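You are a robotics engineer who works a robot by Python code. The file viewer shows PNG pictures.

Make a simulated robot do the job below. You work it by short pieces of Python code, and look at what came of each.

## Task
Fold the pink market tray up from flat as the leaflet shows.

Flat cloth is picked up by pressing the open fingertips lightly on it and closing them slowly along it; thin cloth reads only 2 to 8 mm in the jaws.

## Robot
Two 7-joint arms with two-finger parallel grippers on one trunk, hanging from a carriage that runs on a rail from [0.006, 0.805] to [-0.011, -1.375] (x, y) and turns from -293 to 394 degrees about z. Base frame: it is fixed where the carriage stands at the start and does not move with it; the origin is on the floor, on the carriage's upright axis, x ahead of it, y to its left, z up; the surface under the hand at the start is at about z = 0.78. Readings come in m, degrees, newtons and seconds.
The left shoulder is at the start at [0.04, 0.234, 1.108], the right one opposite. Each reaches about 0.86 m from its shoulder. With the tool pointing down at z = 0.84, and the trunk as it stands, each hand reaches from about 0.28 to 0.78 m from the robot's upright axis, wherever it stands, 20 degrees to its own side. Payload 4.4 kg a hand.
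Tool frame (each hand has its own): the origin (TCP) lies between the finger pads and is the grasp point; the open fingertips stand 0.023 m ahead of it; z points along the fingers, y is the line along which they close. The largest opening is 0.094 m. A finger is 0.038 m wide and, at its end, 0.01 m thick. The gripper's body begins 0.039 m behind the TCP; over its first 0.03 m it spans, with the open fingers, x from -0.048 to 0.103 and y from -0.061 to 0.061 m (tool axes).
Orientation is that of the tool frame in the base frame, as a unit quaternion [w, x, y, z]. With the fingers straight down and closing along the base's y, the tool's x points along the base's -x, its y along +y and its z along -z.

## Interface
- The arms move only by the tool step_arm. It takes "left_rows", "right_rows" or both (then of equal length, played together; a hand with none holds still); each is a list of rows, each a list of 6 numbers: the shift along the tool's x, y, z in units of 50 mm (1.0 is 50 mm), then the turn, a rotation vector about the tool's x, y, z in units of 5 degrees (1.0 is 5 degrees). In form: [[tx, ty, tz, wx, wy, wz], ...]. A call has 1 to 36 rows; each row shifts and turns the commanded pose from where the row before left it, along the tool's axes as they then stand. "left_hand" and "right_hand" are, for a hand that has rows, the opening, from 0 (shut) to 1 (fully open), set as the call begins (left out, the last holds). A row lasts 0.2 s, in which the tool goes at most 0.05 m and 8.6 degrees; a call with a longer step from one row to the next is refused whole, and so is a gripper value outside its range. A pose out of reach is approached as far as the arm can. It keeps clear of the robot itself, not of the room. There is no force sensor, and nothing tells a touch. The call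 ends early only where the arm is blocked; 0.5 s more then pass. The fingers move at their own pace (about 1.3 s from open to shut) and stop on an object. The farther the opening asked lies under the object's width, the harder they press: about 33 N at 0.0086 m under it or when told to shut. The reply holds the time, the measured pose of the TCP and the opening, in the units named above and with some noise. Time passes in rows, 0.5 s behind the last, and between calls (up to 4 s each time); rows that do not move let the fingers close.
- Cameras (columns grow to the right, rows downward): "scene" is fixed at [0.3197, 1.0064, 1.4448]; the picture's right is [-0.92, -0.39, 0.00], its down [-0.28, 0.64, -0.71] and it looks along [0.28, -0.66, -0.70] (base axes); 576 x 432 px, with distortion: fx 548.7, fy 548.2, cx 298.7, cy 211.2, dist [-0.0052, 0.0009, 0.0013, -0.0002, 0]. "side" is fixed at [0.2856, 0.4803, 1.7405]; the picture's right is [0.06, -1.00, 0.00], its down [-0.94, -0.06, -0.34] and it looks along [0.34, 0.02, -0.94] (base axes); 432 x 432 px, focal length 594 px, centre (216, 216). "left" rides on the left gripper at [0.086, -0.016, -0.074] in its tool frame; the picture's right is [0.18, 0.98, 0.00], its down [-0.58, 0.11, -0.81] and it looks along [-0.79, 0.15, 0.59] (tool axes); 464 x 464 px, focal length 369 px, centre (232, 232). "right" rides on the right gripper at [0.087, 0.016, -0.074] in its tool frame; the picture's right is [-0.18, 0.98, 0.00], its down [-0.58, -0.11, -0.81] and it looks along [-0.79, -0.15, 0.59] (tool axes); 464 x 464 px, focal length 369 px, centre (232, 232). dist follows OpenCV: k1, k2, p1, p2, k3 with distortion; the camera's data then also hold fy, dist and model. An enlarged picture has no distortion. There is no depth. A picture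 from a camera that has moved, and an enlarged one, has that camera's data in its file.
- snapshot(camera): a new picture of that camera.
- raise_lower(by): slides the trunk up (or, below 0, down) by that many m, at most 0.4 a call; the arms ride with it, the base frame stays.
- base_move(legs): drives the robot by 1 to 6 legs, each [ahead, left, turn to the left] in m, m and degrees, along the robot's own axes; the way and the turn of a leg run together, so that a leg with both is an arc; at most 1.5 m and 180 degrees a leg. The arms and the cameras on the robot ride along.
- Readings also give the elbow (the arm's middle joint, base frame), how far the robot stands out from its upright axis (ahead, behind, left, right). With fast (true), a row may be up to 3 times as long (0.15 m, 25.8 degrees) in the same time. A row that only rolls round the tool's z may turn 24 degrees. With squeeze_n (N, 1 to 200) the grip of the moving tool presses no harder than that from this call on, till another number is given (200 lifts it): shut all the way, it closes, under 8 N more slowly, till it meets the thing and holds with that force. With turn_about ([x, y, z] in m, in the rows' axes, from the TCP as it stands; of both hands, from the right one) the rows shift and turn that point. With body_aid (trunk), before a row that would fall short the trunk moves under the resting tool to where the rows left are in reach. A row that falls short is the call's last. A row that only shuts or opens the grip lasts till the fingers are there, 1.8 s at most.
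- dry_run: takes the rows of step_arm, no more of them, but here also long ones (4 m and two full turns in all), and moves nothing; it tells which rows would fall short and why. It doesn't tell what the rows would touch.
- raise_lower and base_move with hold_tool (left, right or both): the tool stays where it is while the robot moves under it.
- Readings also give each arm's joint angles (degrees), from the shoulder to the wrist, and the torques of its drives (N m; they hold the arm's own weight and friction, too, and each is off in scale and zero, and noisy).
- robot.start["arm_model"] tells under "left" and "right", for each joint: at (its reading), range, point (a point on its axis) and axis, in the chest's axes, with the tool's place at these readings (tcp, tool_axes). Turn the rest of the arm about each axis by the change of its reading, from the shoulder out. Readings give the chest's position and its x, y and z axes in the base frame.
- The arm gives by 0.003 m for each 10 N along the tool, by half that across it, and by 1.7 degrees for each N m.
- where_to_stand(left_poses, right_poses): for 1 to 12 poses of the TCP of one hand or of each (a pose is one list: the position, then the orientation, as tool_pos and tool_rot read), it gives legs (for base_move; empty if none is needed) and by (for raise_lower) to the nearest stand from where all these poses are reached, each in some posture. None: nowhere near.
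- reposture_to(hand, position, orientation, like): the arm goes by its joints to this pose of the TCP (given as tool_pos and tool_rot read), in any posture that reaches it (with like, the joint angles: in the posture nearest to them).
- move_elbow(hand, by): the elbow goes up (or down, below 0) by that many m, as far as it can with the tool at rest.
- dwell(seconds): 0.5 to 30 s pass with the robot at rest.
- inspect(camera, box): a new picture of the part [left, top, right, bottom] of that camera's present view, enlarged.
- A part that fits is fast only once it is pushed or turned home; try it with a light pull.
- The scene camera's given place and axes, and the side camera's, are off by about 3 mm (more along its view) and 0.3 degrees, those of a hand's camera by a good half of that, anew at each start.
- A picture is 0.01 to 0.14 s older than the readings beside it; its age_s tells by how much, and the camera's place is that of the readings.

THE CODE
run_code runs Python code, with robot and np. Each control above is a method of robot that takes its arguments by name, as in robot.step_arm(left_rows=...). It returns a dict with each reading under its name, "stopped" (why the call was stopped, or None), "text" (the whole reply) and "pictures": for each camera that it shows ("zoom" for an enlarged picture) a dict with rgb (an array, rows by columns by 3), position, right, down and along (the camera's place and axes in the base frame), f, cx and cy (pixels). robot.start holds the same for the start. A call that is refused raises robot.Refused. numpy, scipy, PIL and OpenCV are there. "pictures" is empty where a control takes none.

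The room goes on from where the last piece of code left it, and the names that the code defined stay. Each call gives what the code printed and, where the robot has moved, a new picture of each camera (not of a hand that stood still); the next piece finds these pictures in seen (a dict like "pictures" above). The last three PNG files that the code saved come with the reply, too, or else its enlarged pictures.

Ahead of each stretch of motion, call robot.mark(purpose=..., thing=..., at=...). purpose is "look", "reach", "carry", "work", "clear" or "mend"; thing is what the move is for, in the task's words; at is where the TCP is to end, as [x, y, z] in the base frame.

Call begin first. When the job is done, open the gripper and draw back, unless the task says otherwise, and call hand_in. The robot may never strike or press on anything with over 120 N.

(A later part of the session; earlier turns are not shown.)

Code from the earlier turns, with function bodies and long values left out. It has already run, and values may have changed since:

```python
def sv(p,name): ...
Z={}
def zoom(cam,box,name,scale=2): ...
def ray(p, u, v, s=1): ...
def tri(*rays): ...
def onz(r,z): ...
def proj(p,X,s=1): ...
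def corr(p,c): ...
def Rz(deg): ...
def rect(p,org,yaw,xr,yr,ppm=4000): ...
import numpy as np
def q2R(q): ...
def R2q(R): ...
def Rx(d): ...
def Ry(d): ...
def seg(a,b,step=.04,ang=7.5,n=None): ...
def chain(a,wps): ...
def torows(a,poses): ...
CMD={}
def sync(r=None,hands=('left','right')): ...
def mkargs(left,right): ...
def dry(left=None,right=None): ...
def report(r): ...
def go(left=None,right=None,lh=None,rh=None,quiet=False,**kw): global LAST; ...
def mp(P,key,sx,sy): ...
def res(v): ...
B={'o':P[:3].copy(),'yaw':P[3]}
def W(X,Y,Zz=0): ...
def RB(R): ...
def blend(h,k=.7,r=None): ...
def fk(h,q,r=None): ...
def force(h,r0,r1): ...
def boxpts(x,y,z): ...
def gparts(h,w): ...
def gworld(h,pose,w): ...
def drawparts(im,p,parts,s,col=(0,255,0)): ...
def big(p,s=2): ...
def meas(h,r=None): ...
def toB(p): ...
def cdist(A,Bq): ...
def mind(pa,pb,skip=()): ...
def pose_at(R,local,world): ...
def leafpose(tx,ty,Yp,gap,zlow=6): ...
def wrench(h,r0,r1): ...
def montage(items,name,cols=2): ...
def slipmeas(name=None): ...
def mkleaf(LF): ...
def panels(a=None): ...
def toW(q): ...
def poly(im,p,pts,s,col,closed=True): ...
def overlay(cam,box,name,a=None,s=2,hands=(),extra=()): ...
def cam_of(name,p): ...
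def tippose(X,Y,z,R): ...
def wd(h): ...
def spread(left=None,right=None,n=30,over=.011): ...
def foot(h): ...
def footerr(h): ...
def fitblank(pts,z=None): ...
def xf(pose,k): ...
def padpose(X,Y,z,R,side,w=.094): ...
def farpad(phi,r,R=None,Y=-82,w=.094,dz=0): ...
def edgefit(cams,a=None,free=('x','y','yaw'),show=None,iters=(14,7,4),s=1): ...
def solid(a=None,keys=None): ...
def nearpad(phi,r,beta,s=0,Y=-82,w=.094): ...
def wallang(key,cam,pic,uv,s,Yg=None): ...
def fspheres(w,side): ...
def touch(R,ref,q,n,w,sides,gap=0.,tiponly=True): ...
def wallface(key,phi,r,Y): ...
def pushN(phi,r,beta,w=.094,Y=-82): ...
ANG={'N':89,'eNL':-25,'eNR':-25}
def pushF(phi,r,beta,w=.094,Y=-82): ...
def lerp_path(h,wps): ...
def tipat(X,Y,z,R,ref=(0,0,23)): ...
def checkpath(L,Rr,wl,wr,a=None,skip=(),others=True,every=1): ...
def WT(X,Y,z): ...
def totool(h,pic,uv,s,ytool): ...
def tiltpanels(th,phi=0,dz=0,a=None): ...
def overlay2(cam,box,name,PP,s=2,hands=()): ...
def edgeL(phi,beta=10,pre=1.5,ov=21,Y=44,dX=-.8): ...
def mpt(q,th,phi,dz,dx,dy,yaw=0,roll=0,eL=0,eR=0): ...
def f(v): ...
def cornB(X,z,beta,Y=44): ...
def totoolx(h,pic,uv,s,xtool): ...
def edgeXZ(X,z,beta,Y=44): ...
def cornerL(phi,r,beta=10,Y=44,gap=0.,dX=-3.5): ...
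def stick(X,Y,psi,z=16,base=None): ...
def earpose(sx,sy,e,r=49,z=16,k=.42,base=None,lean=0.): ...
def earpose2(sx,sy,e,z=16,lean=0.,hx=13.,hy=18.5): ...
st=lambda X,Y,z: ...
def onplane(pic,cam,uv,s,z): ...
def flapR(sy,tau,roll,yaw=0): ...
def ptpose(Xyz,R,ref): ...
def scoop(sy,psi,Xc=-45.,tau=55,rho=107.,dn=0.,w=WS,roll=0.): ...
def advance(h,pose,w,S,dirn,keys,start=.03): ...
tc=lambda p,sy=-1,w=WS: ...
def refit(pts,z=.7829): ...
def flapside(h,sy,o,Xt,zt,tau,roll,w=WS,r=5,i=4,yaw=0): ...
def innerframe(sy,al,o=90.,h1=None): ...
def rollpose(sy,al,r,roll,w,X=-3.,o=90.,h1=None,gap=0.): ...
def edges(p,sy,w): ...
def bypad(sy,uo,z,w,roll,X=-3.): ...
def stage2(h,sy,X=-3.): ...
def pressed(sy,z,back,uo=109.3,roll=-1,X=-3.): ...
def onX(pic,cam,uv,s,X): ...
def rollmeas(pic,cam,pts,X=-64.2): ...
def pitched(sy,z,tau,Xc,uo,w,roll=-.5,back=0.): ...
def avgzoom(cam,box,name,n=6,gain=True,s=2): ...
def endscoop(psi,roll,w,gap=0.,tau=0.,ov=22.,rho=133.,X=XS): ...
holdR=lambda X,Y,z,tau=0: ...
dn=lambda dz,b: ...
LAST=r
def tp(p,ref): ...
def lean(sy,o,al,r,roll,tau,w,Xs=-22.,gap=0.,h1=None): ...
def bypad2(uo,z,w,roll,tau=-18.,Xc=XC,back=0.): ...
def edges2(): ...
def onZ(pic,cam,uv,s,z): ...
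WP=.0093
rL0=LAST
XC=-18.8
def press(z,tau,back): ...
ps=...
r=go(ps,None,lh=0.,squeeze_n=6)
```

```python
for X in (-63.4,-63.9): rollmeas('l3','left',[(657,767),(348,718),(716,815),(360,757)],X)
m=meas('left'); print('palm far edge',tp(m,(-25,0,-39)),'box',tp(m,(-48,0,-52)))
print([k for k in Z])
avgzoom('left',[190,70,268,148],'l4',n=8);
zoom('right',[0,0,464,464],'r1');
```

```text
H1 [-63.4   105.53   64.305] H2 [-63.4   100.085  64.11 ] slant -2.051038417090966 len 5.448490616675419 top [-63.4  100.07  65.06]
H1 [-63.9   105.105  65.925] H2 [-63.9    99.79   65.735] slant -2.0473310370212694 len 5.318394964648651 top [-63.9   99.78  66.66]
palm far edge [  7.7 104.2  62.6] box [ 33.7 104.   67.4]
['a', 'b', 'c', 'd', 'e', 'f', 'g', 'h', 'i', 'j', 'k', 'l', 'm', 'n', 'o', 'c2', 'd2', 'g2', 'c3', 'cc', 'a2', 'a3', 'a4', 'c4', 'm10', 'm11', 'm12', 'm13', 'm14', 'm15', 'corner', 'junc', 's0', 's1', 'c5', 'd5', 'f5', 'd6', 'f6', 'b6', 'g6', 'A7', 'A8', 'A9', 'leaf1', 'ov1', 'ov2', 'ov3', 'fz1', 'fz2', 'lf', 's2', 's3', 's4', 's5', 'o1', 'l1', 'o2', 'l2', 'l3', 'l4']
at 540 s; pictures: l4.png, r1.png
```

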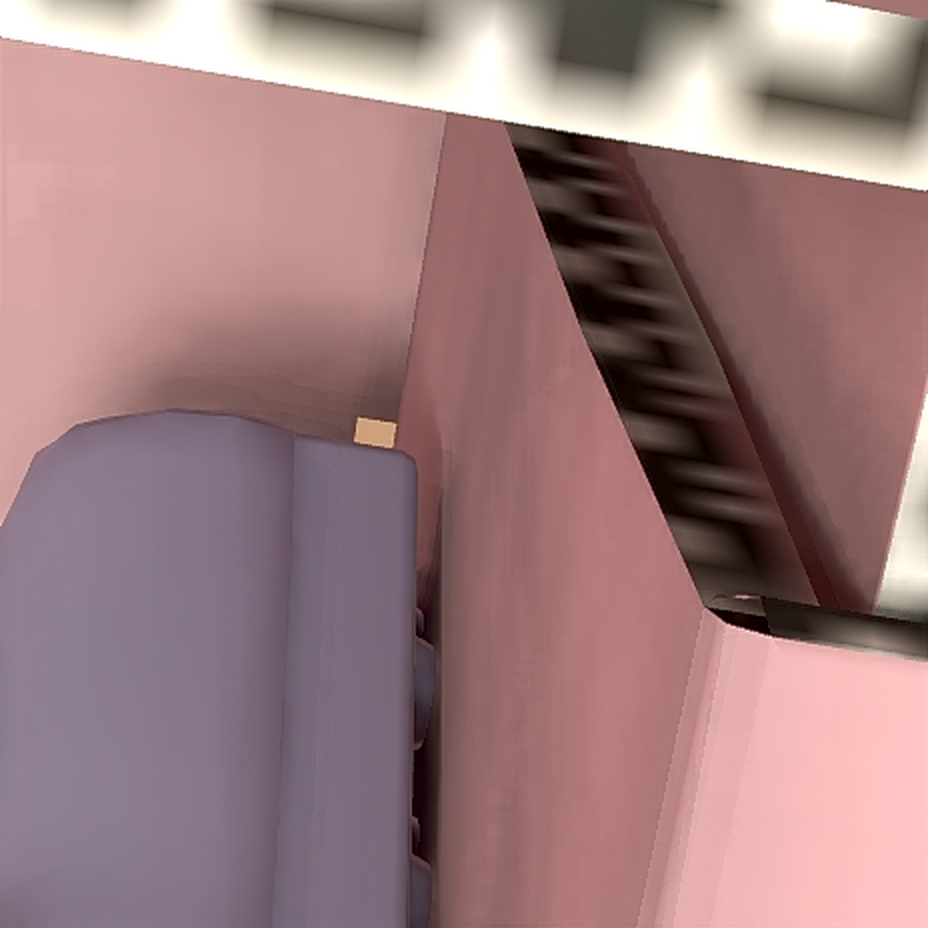

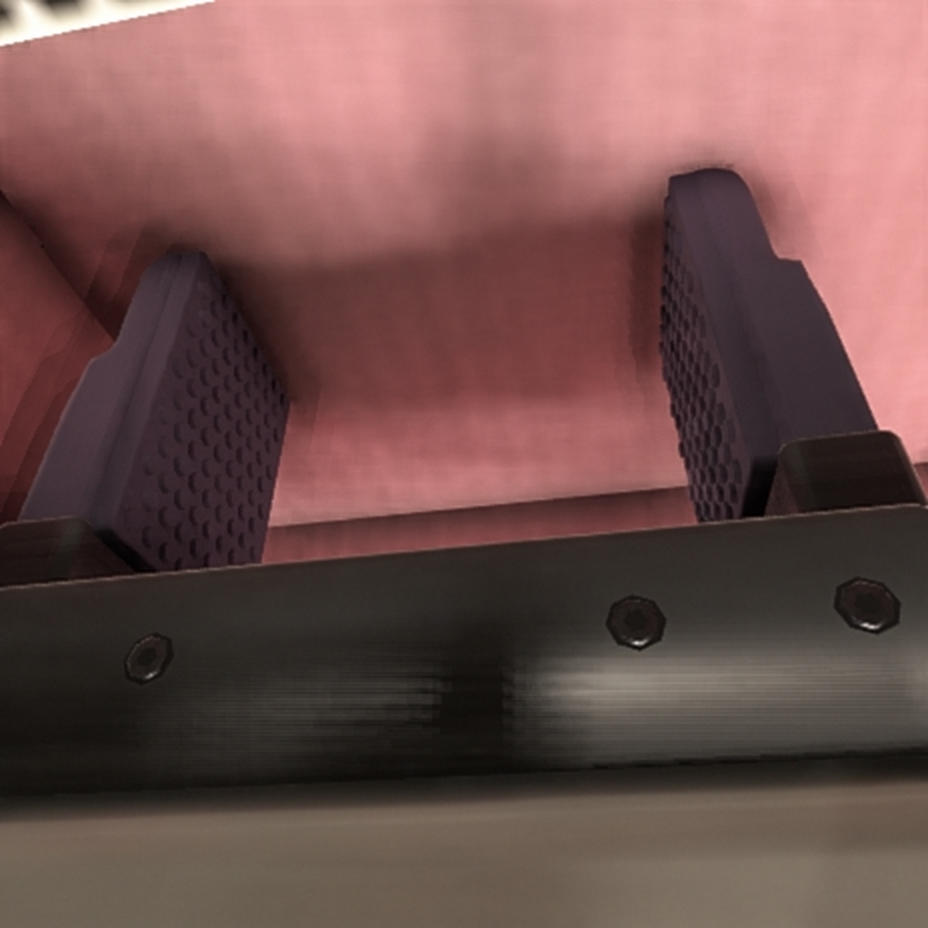

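```python
ps=[press(*a) for a in [(-12,-22.5,7.8),(-15,-23,9),(-16.5,-23.3,9.7)]+[(-16.5,-23.3,9.7)]*4]
r=go(ps,None)
print(wd('left'),edges2(),'err',np.round((meas('left')[0]-CMD['left'][0])@Rz(B['yaw'])*1000,1),wrench('left',rL0,r))
avgzoom('left',[225,60,303,138],'l3',n=6);
if not r['stopped']:
    ps=[press(*a) for a in [(-10,-22,7),(-3,-20.7,4),(3,-19.5,1.5),(7,-19,0),(8.5,-19,0)]]
    r=go(ps,None)
    print(wd('left'),edges2(),'err',np.round((meas('left')[0]-CMD['left'][0])@Rz(B['yaw'])*1000,1),wrench('left',rL0,r))
    avgzoom('left',[225,60,303,138],'l4',n=6);
    overlay('side',[140,200,340,340],'o1',a={**ANG,'oL':90,'rL':90,'iL':90,'eFL':90,'eNL':90});
```

```text
left pos [0.4707 0.563  0.8157] err mm [ 9.2 -0.1 20.6] deg [ 0.84 -4.37 -0.32] w 0.0094 q [71.6, 29.5, -87.8, 96.5, 91.8, -88.9, 78.7]
right pos [0.5326 0.4301 0.8059] err mm [ 4.2 -0.7 13. ] deg [-0.1   0.06 -0.04] w 0.0703 q [65.1, 19.3, -78.3, 89.5, 66.5, -92.5, 55.0]
0.0094 (array([-17.1, 100.2,   4.9]), array([-17.1, 109.6,   4.9])) err [ 9.  -2.3 20.6] (array([ 2.11,  1.44, 41.36,  0.96, -1.68, -0.27]), array([-0.1 , -0.01,  0.07,  0.17, -0.02, -0.01,  0.01]))
left pos [0.4686 0.5635 0.8165] err mm [-0.5  0.9 -2.9] deg [ 0.15 -0.63 -0.22] w 0.0096 q [71.8, 29.7, -87.7, 96.7, 91.6, -89.1, 78.9]
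right pos [0.5323 0.4301 0.806 ] err mm [ 3.9 -0.7 13.1] deg [-0.07 -0.17  0.19] w 0.0703 q [65.2, 19.1, -78.3, 89.3, 66.5, -92.4, 54.7]
0.0096 (array([-18.8, 101.2,   5.7]), array([-18.7, 110.8,   5.8])) err [-0.3  0.9 -2.9] (array([ 6.35, -1.98, -6.71,  0.17,  0.3 , -0.23]), array([ 0.49, -0.05, -0.3 , -0.04,  0.01,  0.01, -0.  ]))
at 542 s; pictures: scene, side, l3.png, l4.png, o1.png
```

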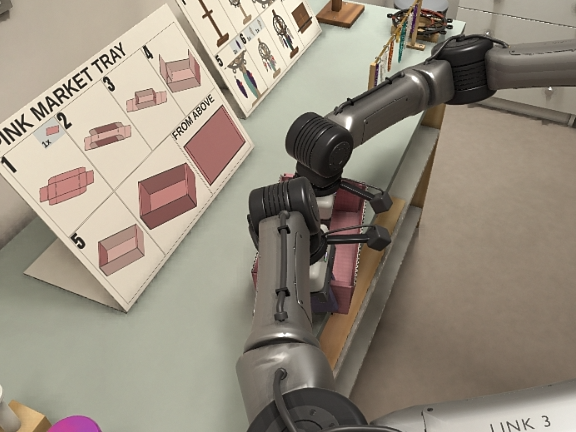

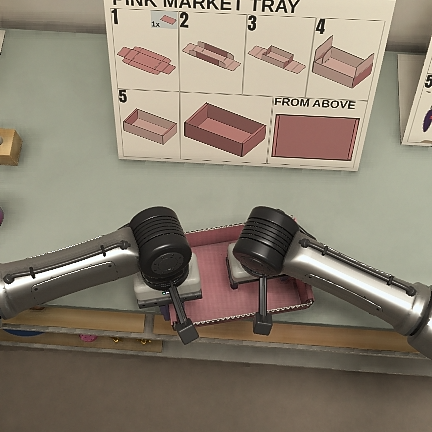

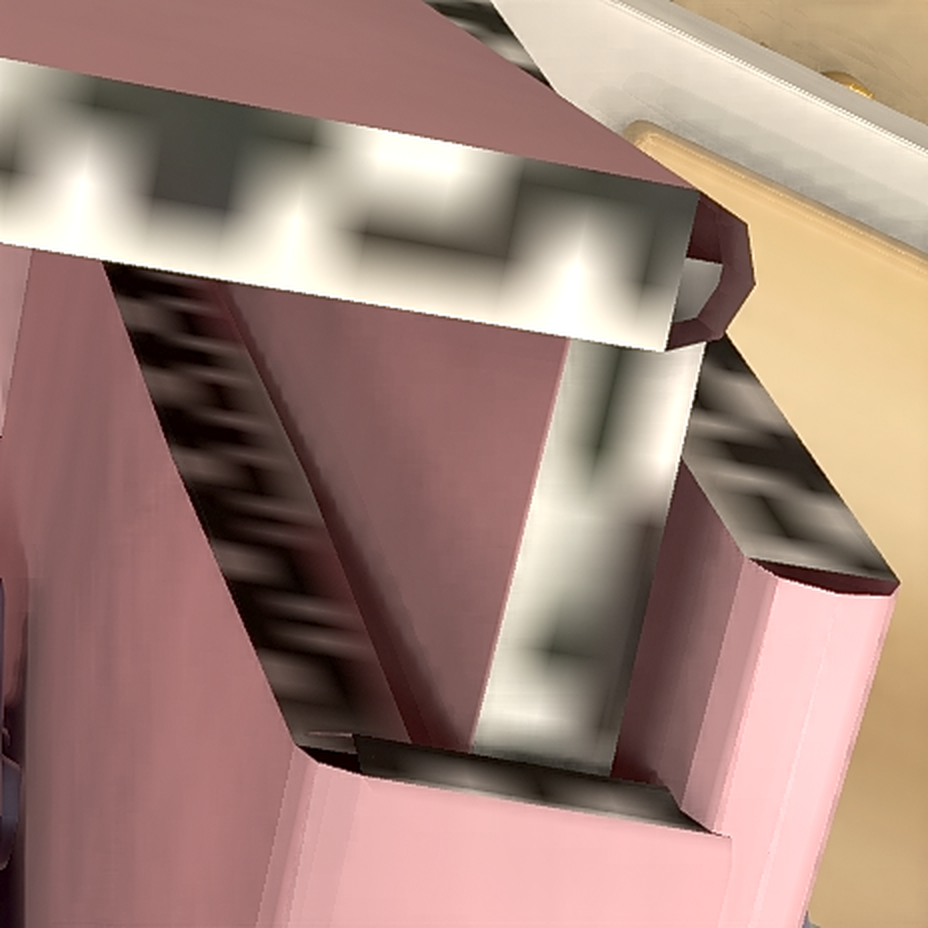

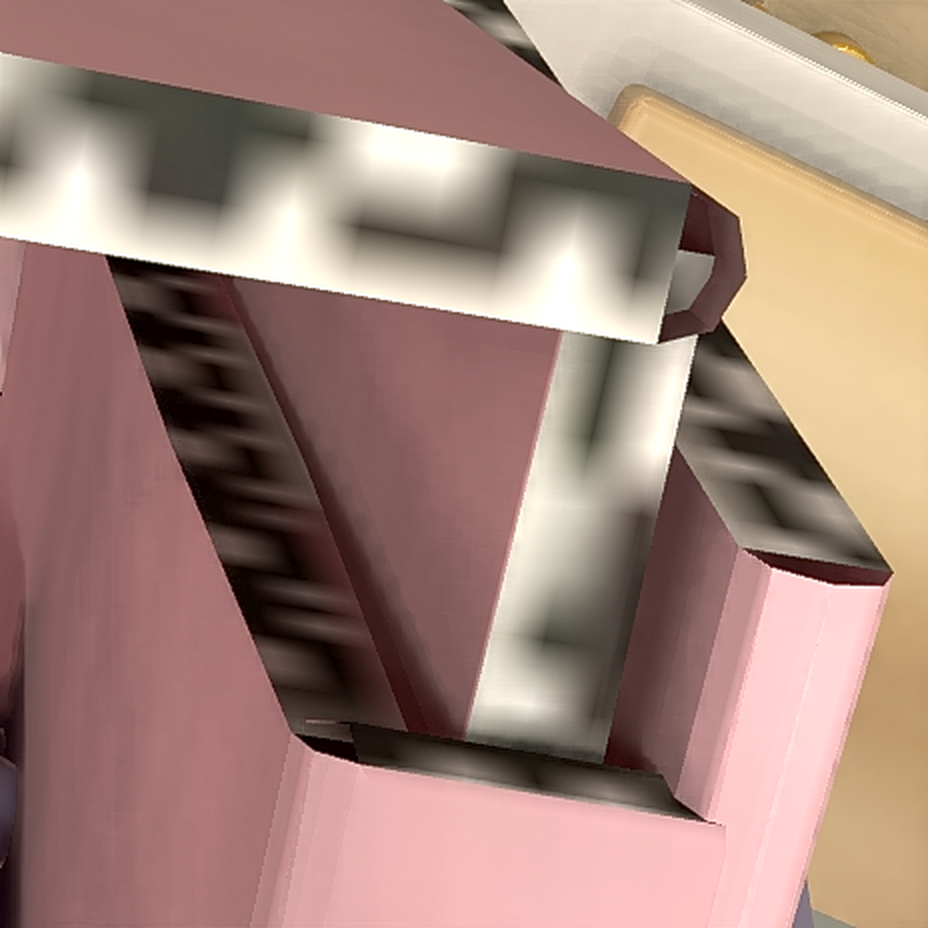

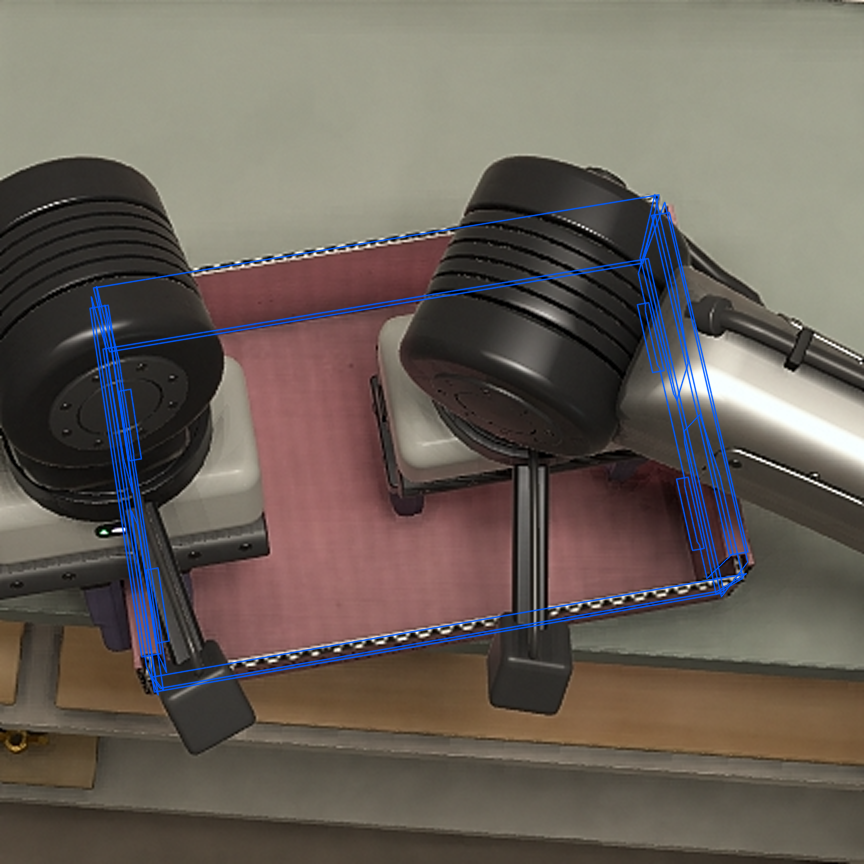

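```python
print('outer wall corner',onZ('l4','left',(742,548),2,62.7),onZ('l4','left',(893,572),2,62.7))
print('wall top',onZ('l4','left',(658,344),2,61.4),onZ('l4','left',(692,184),2,61.2))
A3={**ANG,'oL':90,'rL':90,'iL':90,'eFL':90,'eNL':90}
overlay('side',[170,225,250,305],'o1',a=A3);
overlay('side',[240,270,320,350],'o2',a=A3);
overlay('scene',[320,160,400,240],'o3',a=A3);
```

```text
outer wall corner [-67.6  105.25  62.7 ] [-67.61 107.73  62.7 ]
wall top [-70.1  103.47  61.4 ] [-72.43 103.46  61.2 ]
at 542 s; pictures: o1.png, o2.png, o3.png
```

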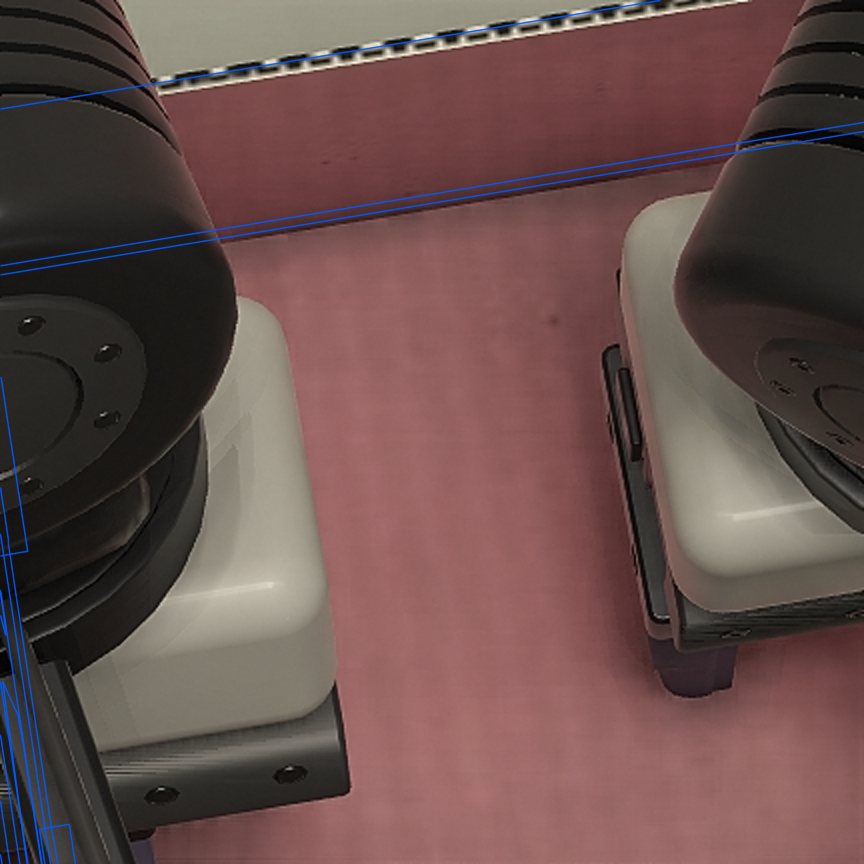

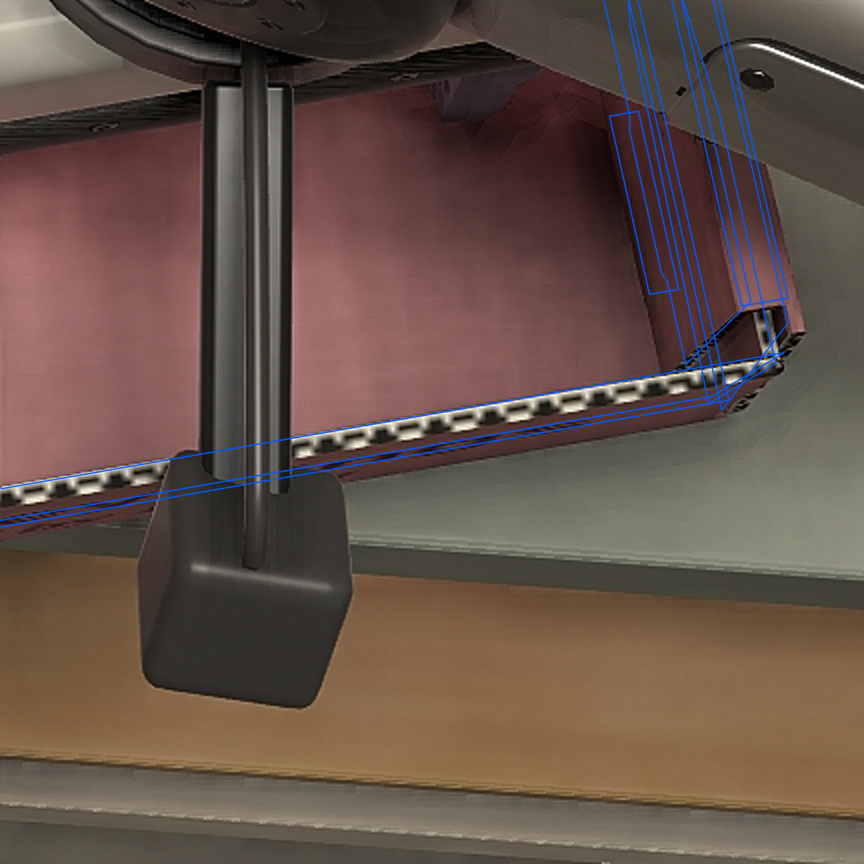

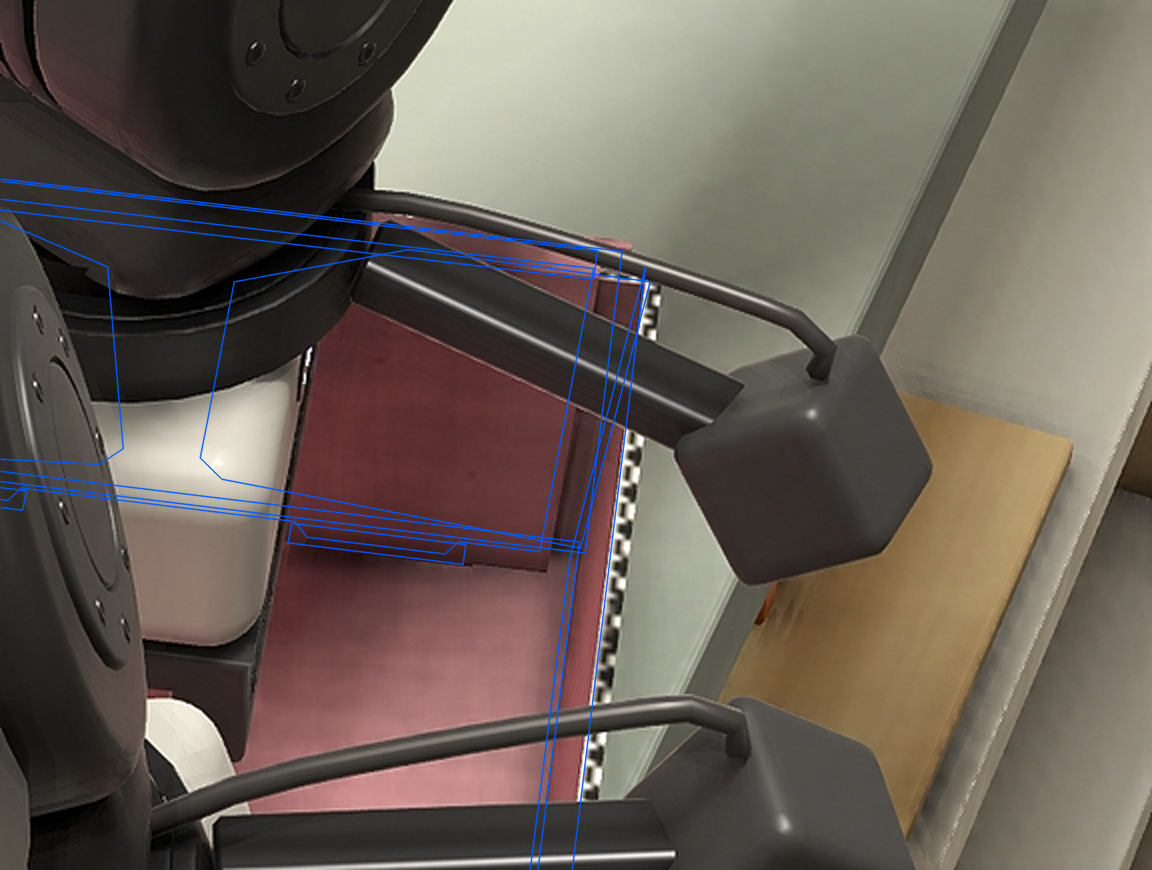

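```python
mR=meas('right'); print('right tip',tp(mR,(0,0,23)))
ANG.update(oL=90,rL=90,iL=90,eFL=90,eNL=90,N=85.5,F=85.5)
YR=-38.
wp=[(1,YR,1),(3,YR,22),(12,YR,50),(32,YR,73),(63,YR,81),(92,YR,75),(102,YR,61),(100,YR,51),(94,YR,49),(90,YR,49),(87.5,YR,49),(86,YR,49),(86,YR,49)]
pR=[holdR(*q) for q in wp]
mL=meas('left'); pL=[(mL[0]+[0,0,-.001],mL[1])]
dry(pL,pR)
checkpath(pL,pR,.0095,.07,skip=('oL','rL','iL','eNL','eFL'))
```

```text
right tip [  1.7 -38.8   0.1]
every row is in reach
0 LR (np.float64(30.5), 'wrist', 'wrist') L-blank (np.float64(4.7), 'tipm', 'base') R-blank (np.float64(1.0), 'tipp', 'base') L-obs (np.float64(201.3), 'leaf') R-obs (np.float64(160.3), 'leaf')
1 LR (np.float64(34.8), 'wrist', 'wrist') L-blank (np.float64(4.7), 'tipm', 'base') R-blank (np.float64(12.9), 'finm', 'iR') L-obs (np.float64(201.3), 'leaf') R-obs (np.float64(164.8), 'leaf')
2 LR (np.float64(44.1), 'wrist', 'wrist') L-blank (np.float64(4.7), 'tipm', 'base') R-blank (np.float64(13.9), 'finm', 'iR') L-obs (np.float64(201.3), 'leaf') R-obs (np.float64(161.8), 'leaf')
3 LR (np.float64(38.7), 'wrist', 'grey') L-blank (np.float64(4.7), 'tipm', 'base') R-blank (np.float64(19.7), 'tipm', 'iR') L-obs (np.float64(201.3), 'leaf') R-obs (np.float64(152.3), 'leaf')
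4 LR (np.float64(41.2), 'wrist', 'grey') L-blank (np.float64(4.7), 'tipm', 'base') R-blank (np.float64(19.6), 'tipm', 'F') L-obs (np.float64(201.3), 'leaf') R-obs (np.float64(129.9), 'leaf')
5 LR (np.float64(52.7), 'wrist', 'grey') L-blank (np.float64(4.7), 'tipm', 'base') R-blank (np.float64(13.7), 'tipp', 'F') L-obs (np.float64(201.3), 'leaf') R-obs (np.float64(102.5), 'leaf')
6 LR (np.float64(54.6), 'wrist', 'cam') L-blank (np.float64(4.7), 'tipm', 'base') R-blank (np.float64(10.1), 'tipp', 'F') L-obs (np.float64(201.3), 'leaf') R-obs (np.float64(87.0), 'leaf')
7 LR (np.float64(56.8), 'wrist', 'cam') L-blank (np.float64(4.7), 'tipm', 'base') R-blank (np.float64(8.1), 'tipp', 'F') L-obs (np.float64(201.3), 'leaf') R-obs (np.float64(83.7), 'leaf')
8 LR (np.float64(57.1), 'wrist', 'grey') L-blank (np.float64(4.7), 'tipm', 'base') R-blank (np.float64(2.1), 'tipp', 'F') L-obs (np.float64(201.3), 'leaf') R-obs (np.float64(87.8), 'leaf')
9 LR (np.float64(56.0), 'wrist', 'grey') L-blank (np.float64(4.7), 'tipm', 'base') R-blank (np.float64(0.0), 'tipp', 'F') L-obs (np.float64(201.3), 'leaf') R-obs (np.float64(91.1), 'leaf')
10 LR (np.float64(55.3), 'wrist', 'grey') L-blank (np.float64(4.7), 'tipm', 'base') R-blank (np.float64(0.0), 'tipp', 'F') L-obs (np.float64(201.3), 'leaf') R-obs (np.float64(93.3), 'leaf')
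11 LR (np.float64(54.9), 'wrist', 'grey') L-blank (np.float64(4.7), 'tipm', 'base') R-blank (np.float64(0.0), 'tipp', 'F') L-obs (np.float64(201.3), 'leaf') R-obs (np.float64(94.5), 'leaf')
12 LR (np.float64(54.9), 'wrist', 'grey') L-blank (np.float64(4.7), 'tipm', 'base') R-blank (np.float64(0.0), 'tipp', 'F') L-obs (np.float64(201.3), 'leaf') R-obs (np.float64(94.5), 'leaf')
at 542 s; pictures: scene, side
```

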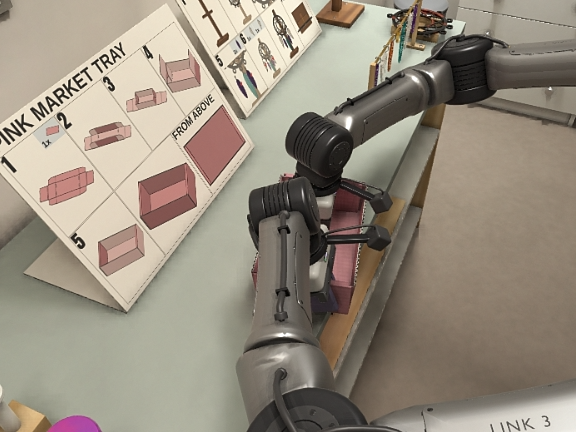

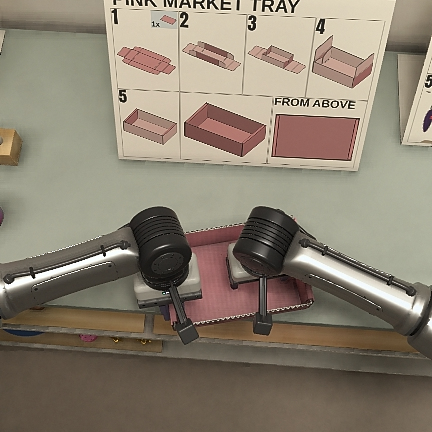

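```python
robot.mark(purpose='reach',thing='far long wall of the pink market tray',at=[float(x) for x in holdR(97,YR,50)[0]])
pR=[holdR(*q) for q in wp[:7]+[(100,YR,52),(97,YR,50)]]
r=go(pL,pR,lh=0.,squeeze_n=14)
print(edges2(),tp(meas('right'),(0,0,23)))
overlay('side',[150,190,340,350],'o1',a=ANG,hands=('right',));
overlay('right',[0,0,464,300],'r1',a=ANG);
avgzoom('left',[180,30,310,160],'l2');
```

```text
left pos [0.469  0.5639 0.8175] err mm [0.4 0.4 2. ] deg [0.24 0.05 0.09] w 0.0092 q [71.8, 29.7, -87.7, 96.8, 91.4, -89.2, 79.1]
right pos [0.6264 0.4545 0.8585] err mm [1.4 1.5 2.6] deg [-0.25  0.2   0.05] w 0.0703 q [73.1, 8.1, -74.4, 63.3, 69.3, -93.9, 39.7]
(array([-18.3, 101.8,   6.7]), array([-18.3, 111. ,   6.9])) [ 98.6 -36.9  52.6]
at 544 s; pictures: scene, right, side, o1.png, r1.png, l2.png
```

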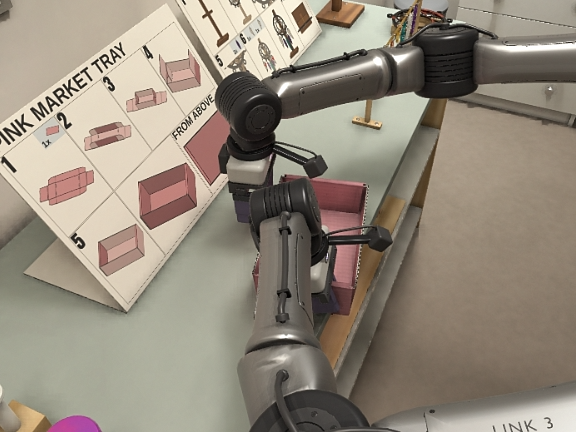

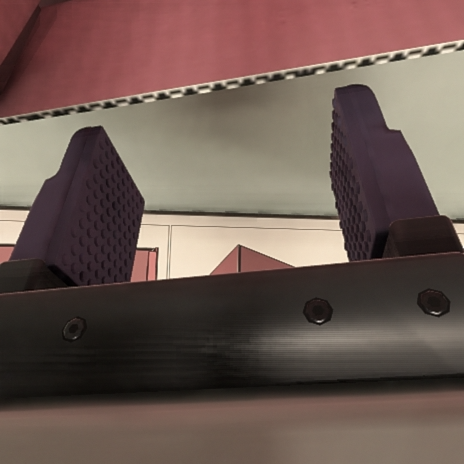

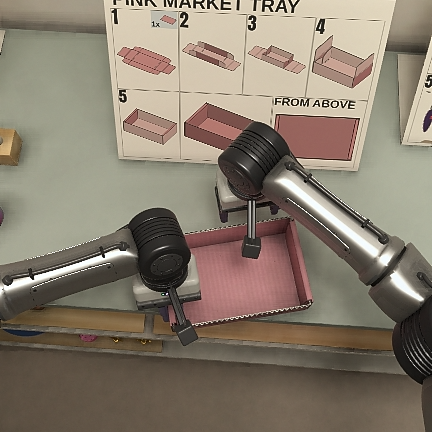

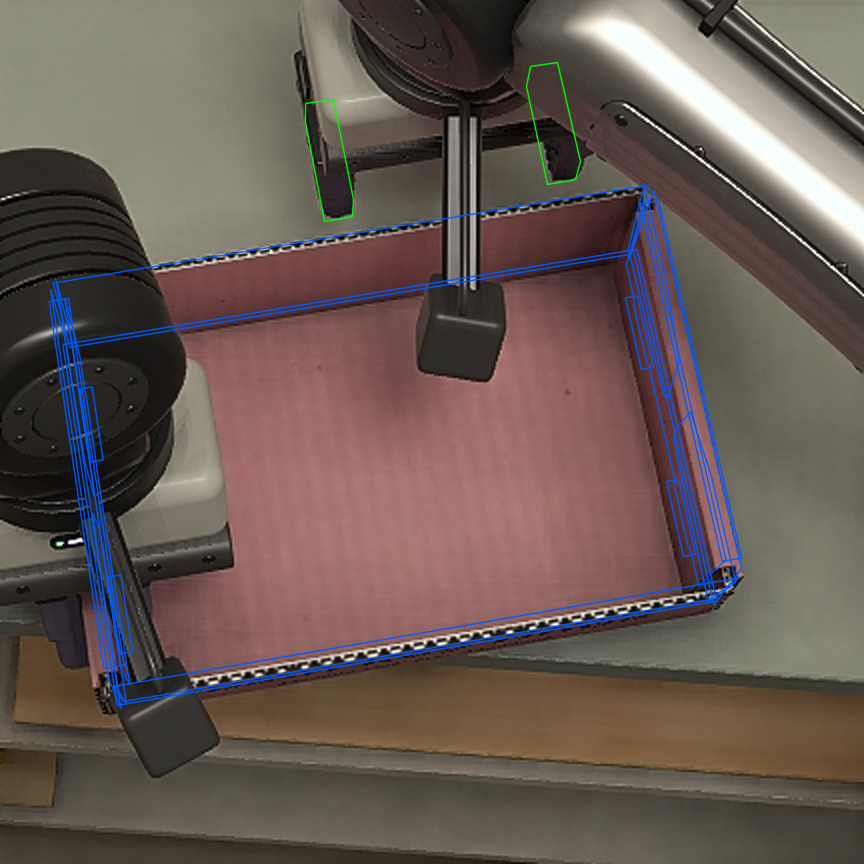

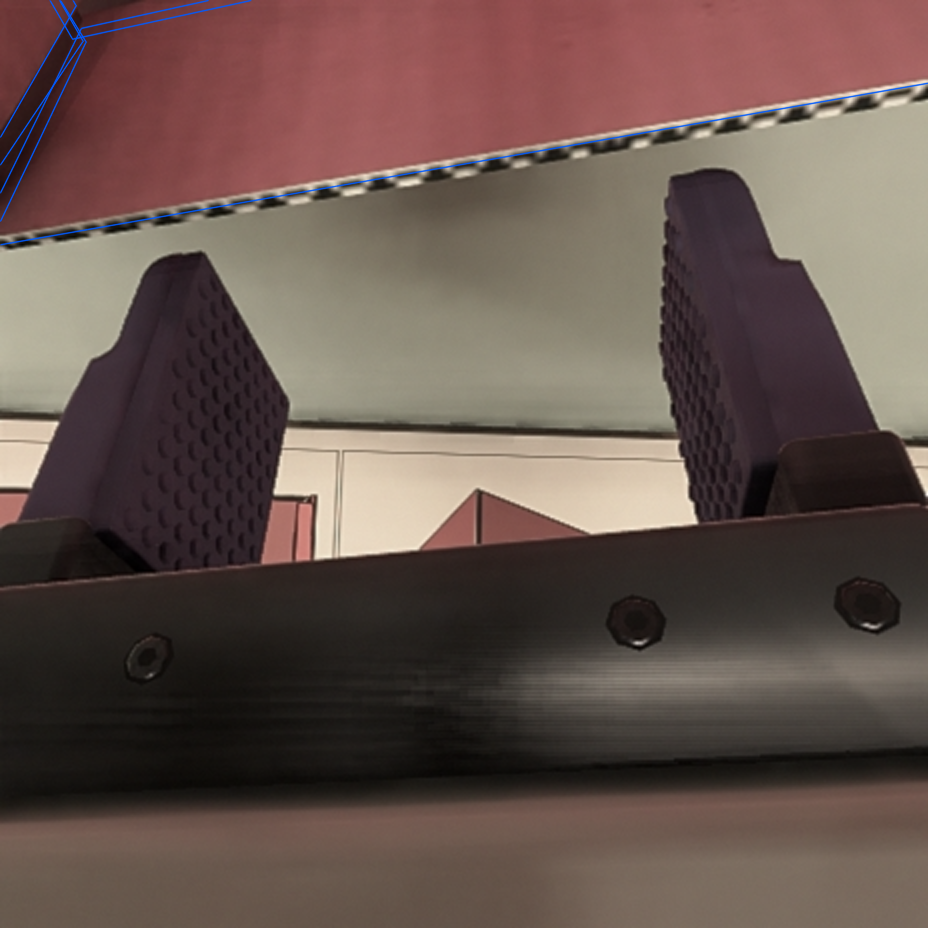

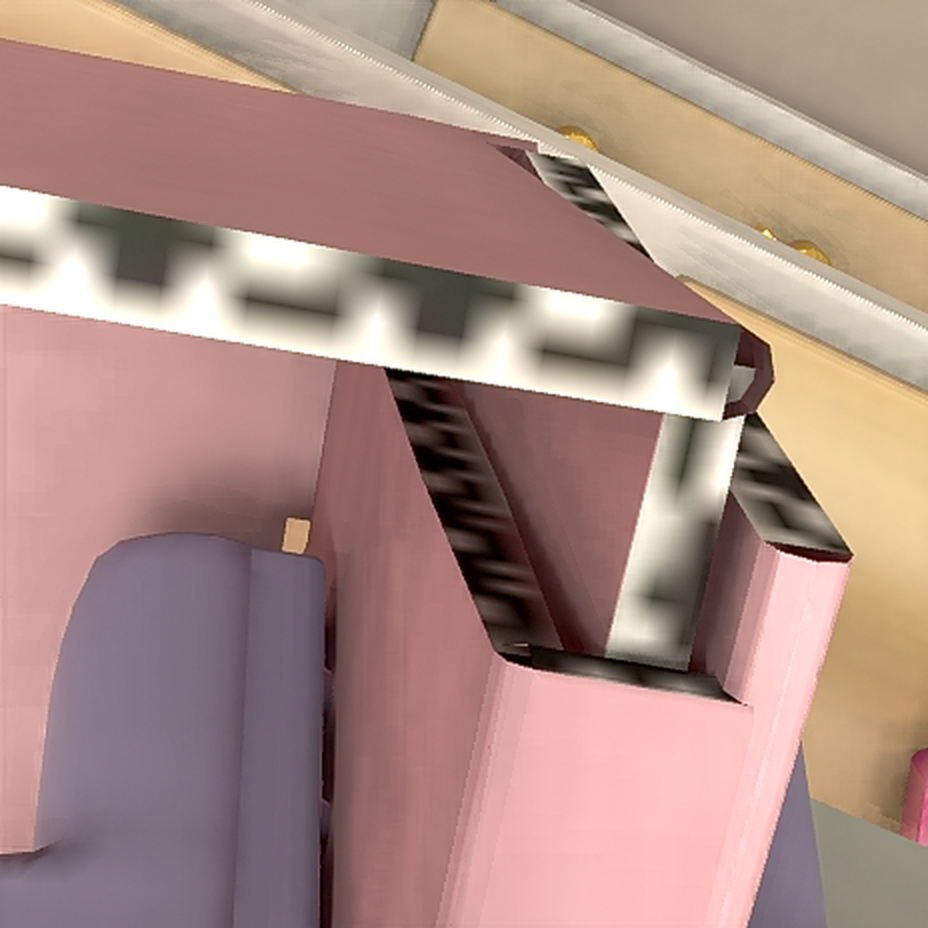

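```python
blend('right',.85)
robot.mark(purpose='work',thing='far long wall of the pink market tray',at=[float(x) for x in holdR(85,YR,50)[0]])
r=go(None,[holdR(x,YR,50) for x in (93,89.5,87,85,85)])
print(tp(meas('right'),(19,0,23)))
overlay('side',[150,190,340,350],'o1',a={**ANG,'F':90});
overlay('right',[0,0,464,300],'r1',a={**ANG,'F':90});
```

```text
left pos [0.469  0.5639 0.8175] err mm [0.4 0.4 2. ] deg [ 0.3  -0.08 -0.39] w 0.0092 q [72.0, 29.7, -87.7, 97.0, 91.6, -89.6, 78.9]
right pos [0.615  0.4476 0.8571] err mm [ 1.7 -2.6  1.2] deg [-0.09 -0.24 -0.31] w 0.0703 q [72.9, 10.4, -75.5, 68.2, 70.1, -93.7, 42.8]
[ 67.1 -40.9  51.1]
at 546 s; pictures: scene, right, side, o1.png, r1.png
```

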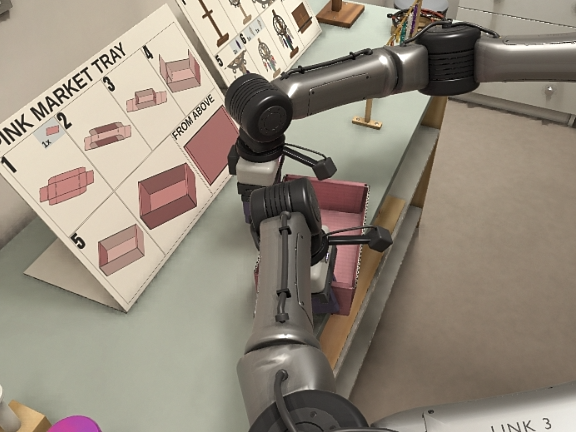

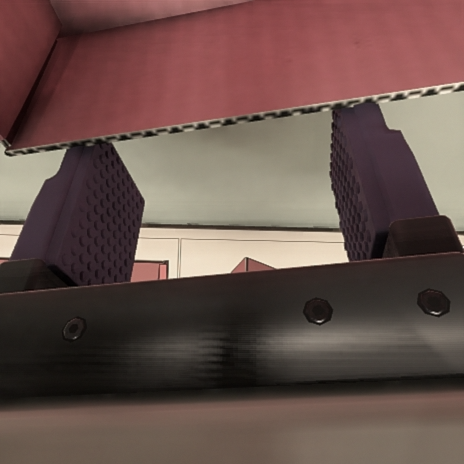

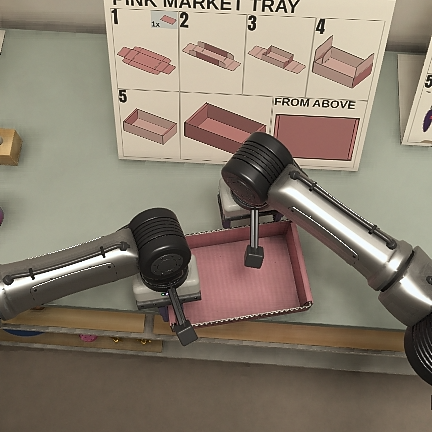

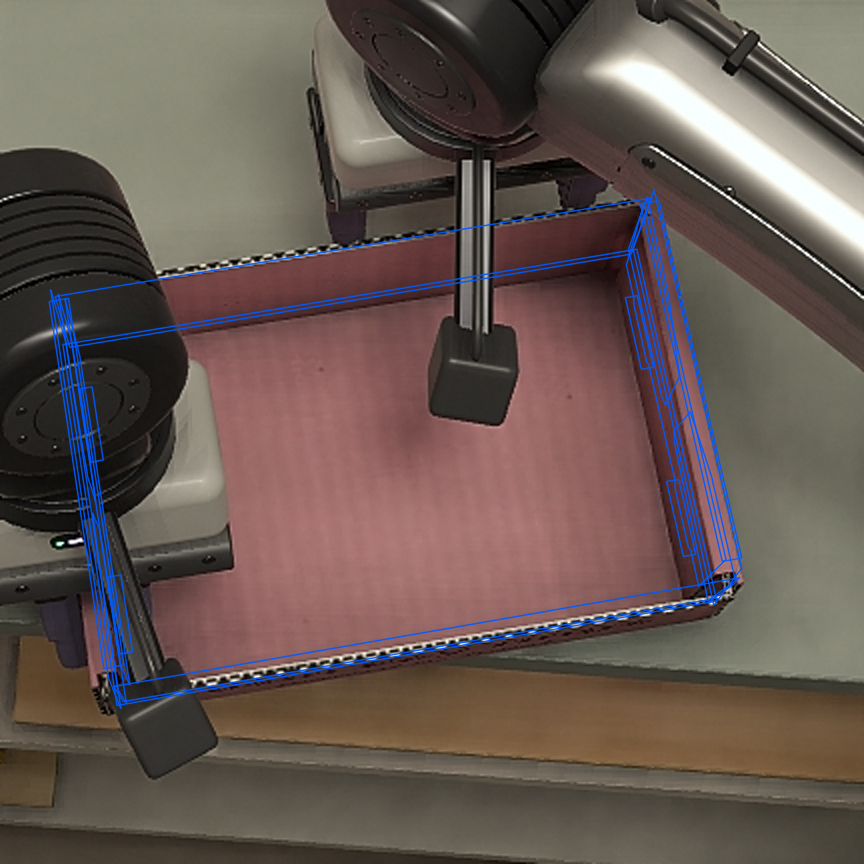

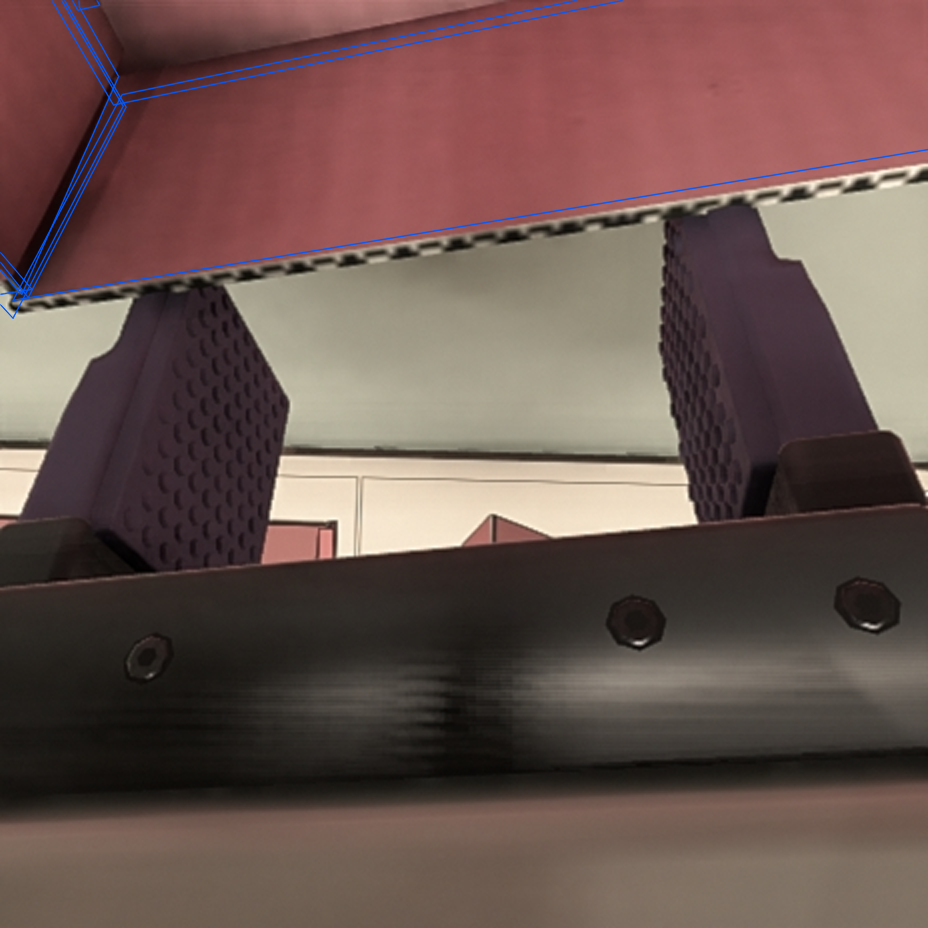

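```python
avgzoom('side',[262,205,332,275],'o2',gain=False);
avgzoom('side',[262,260,332,330],'o3',gain=False);
avgzoom('right',[0,0,180,180],'r2');
print(wrench('left',rL0,LAST))
```

```text
(array([ 1.71,  0.39,  4.11,  0.27,  0.6 , -0.21]), array([ 0.03, -0.1 , -0.02, -0.08,  0.  , -0.  , -0.  ]))
at 546 s; pictures: o2.png, o3.png, r2.png
```

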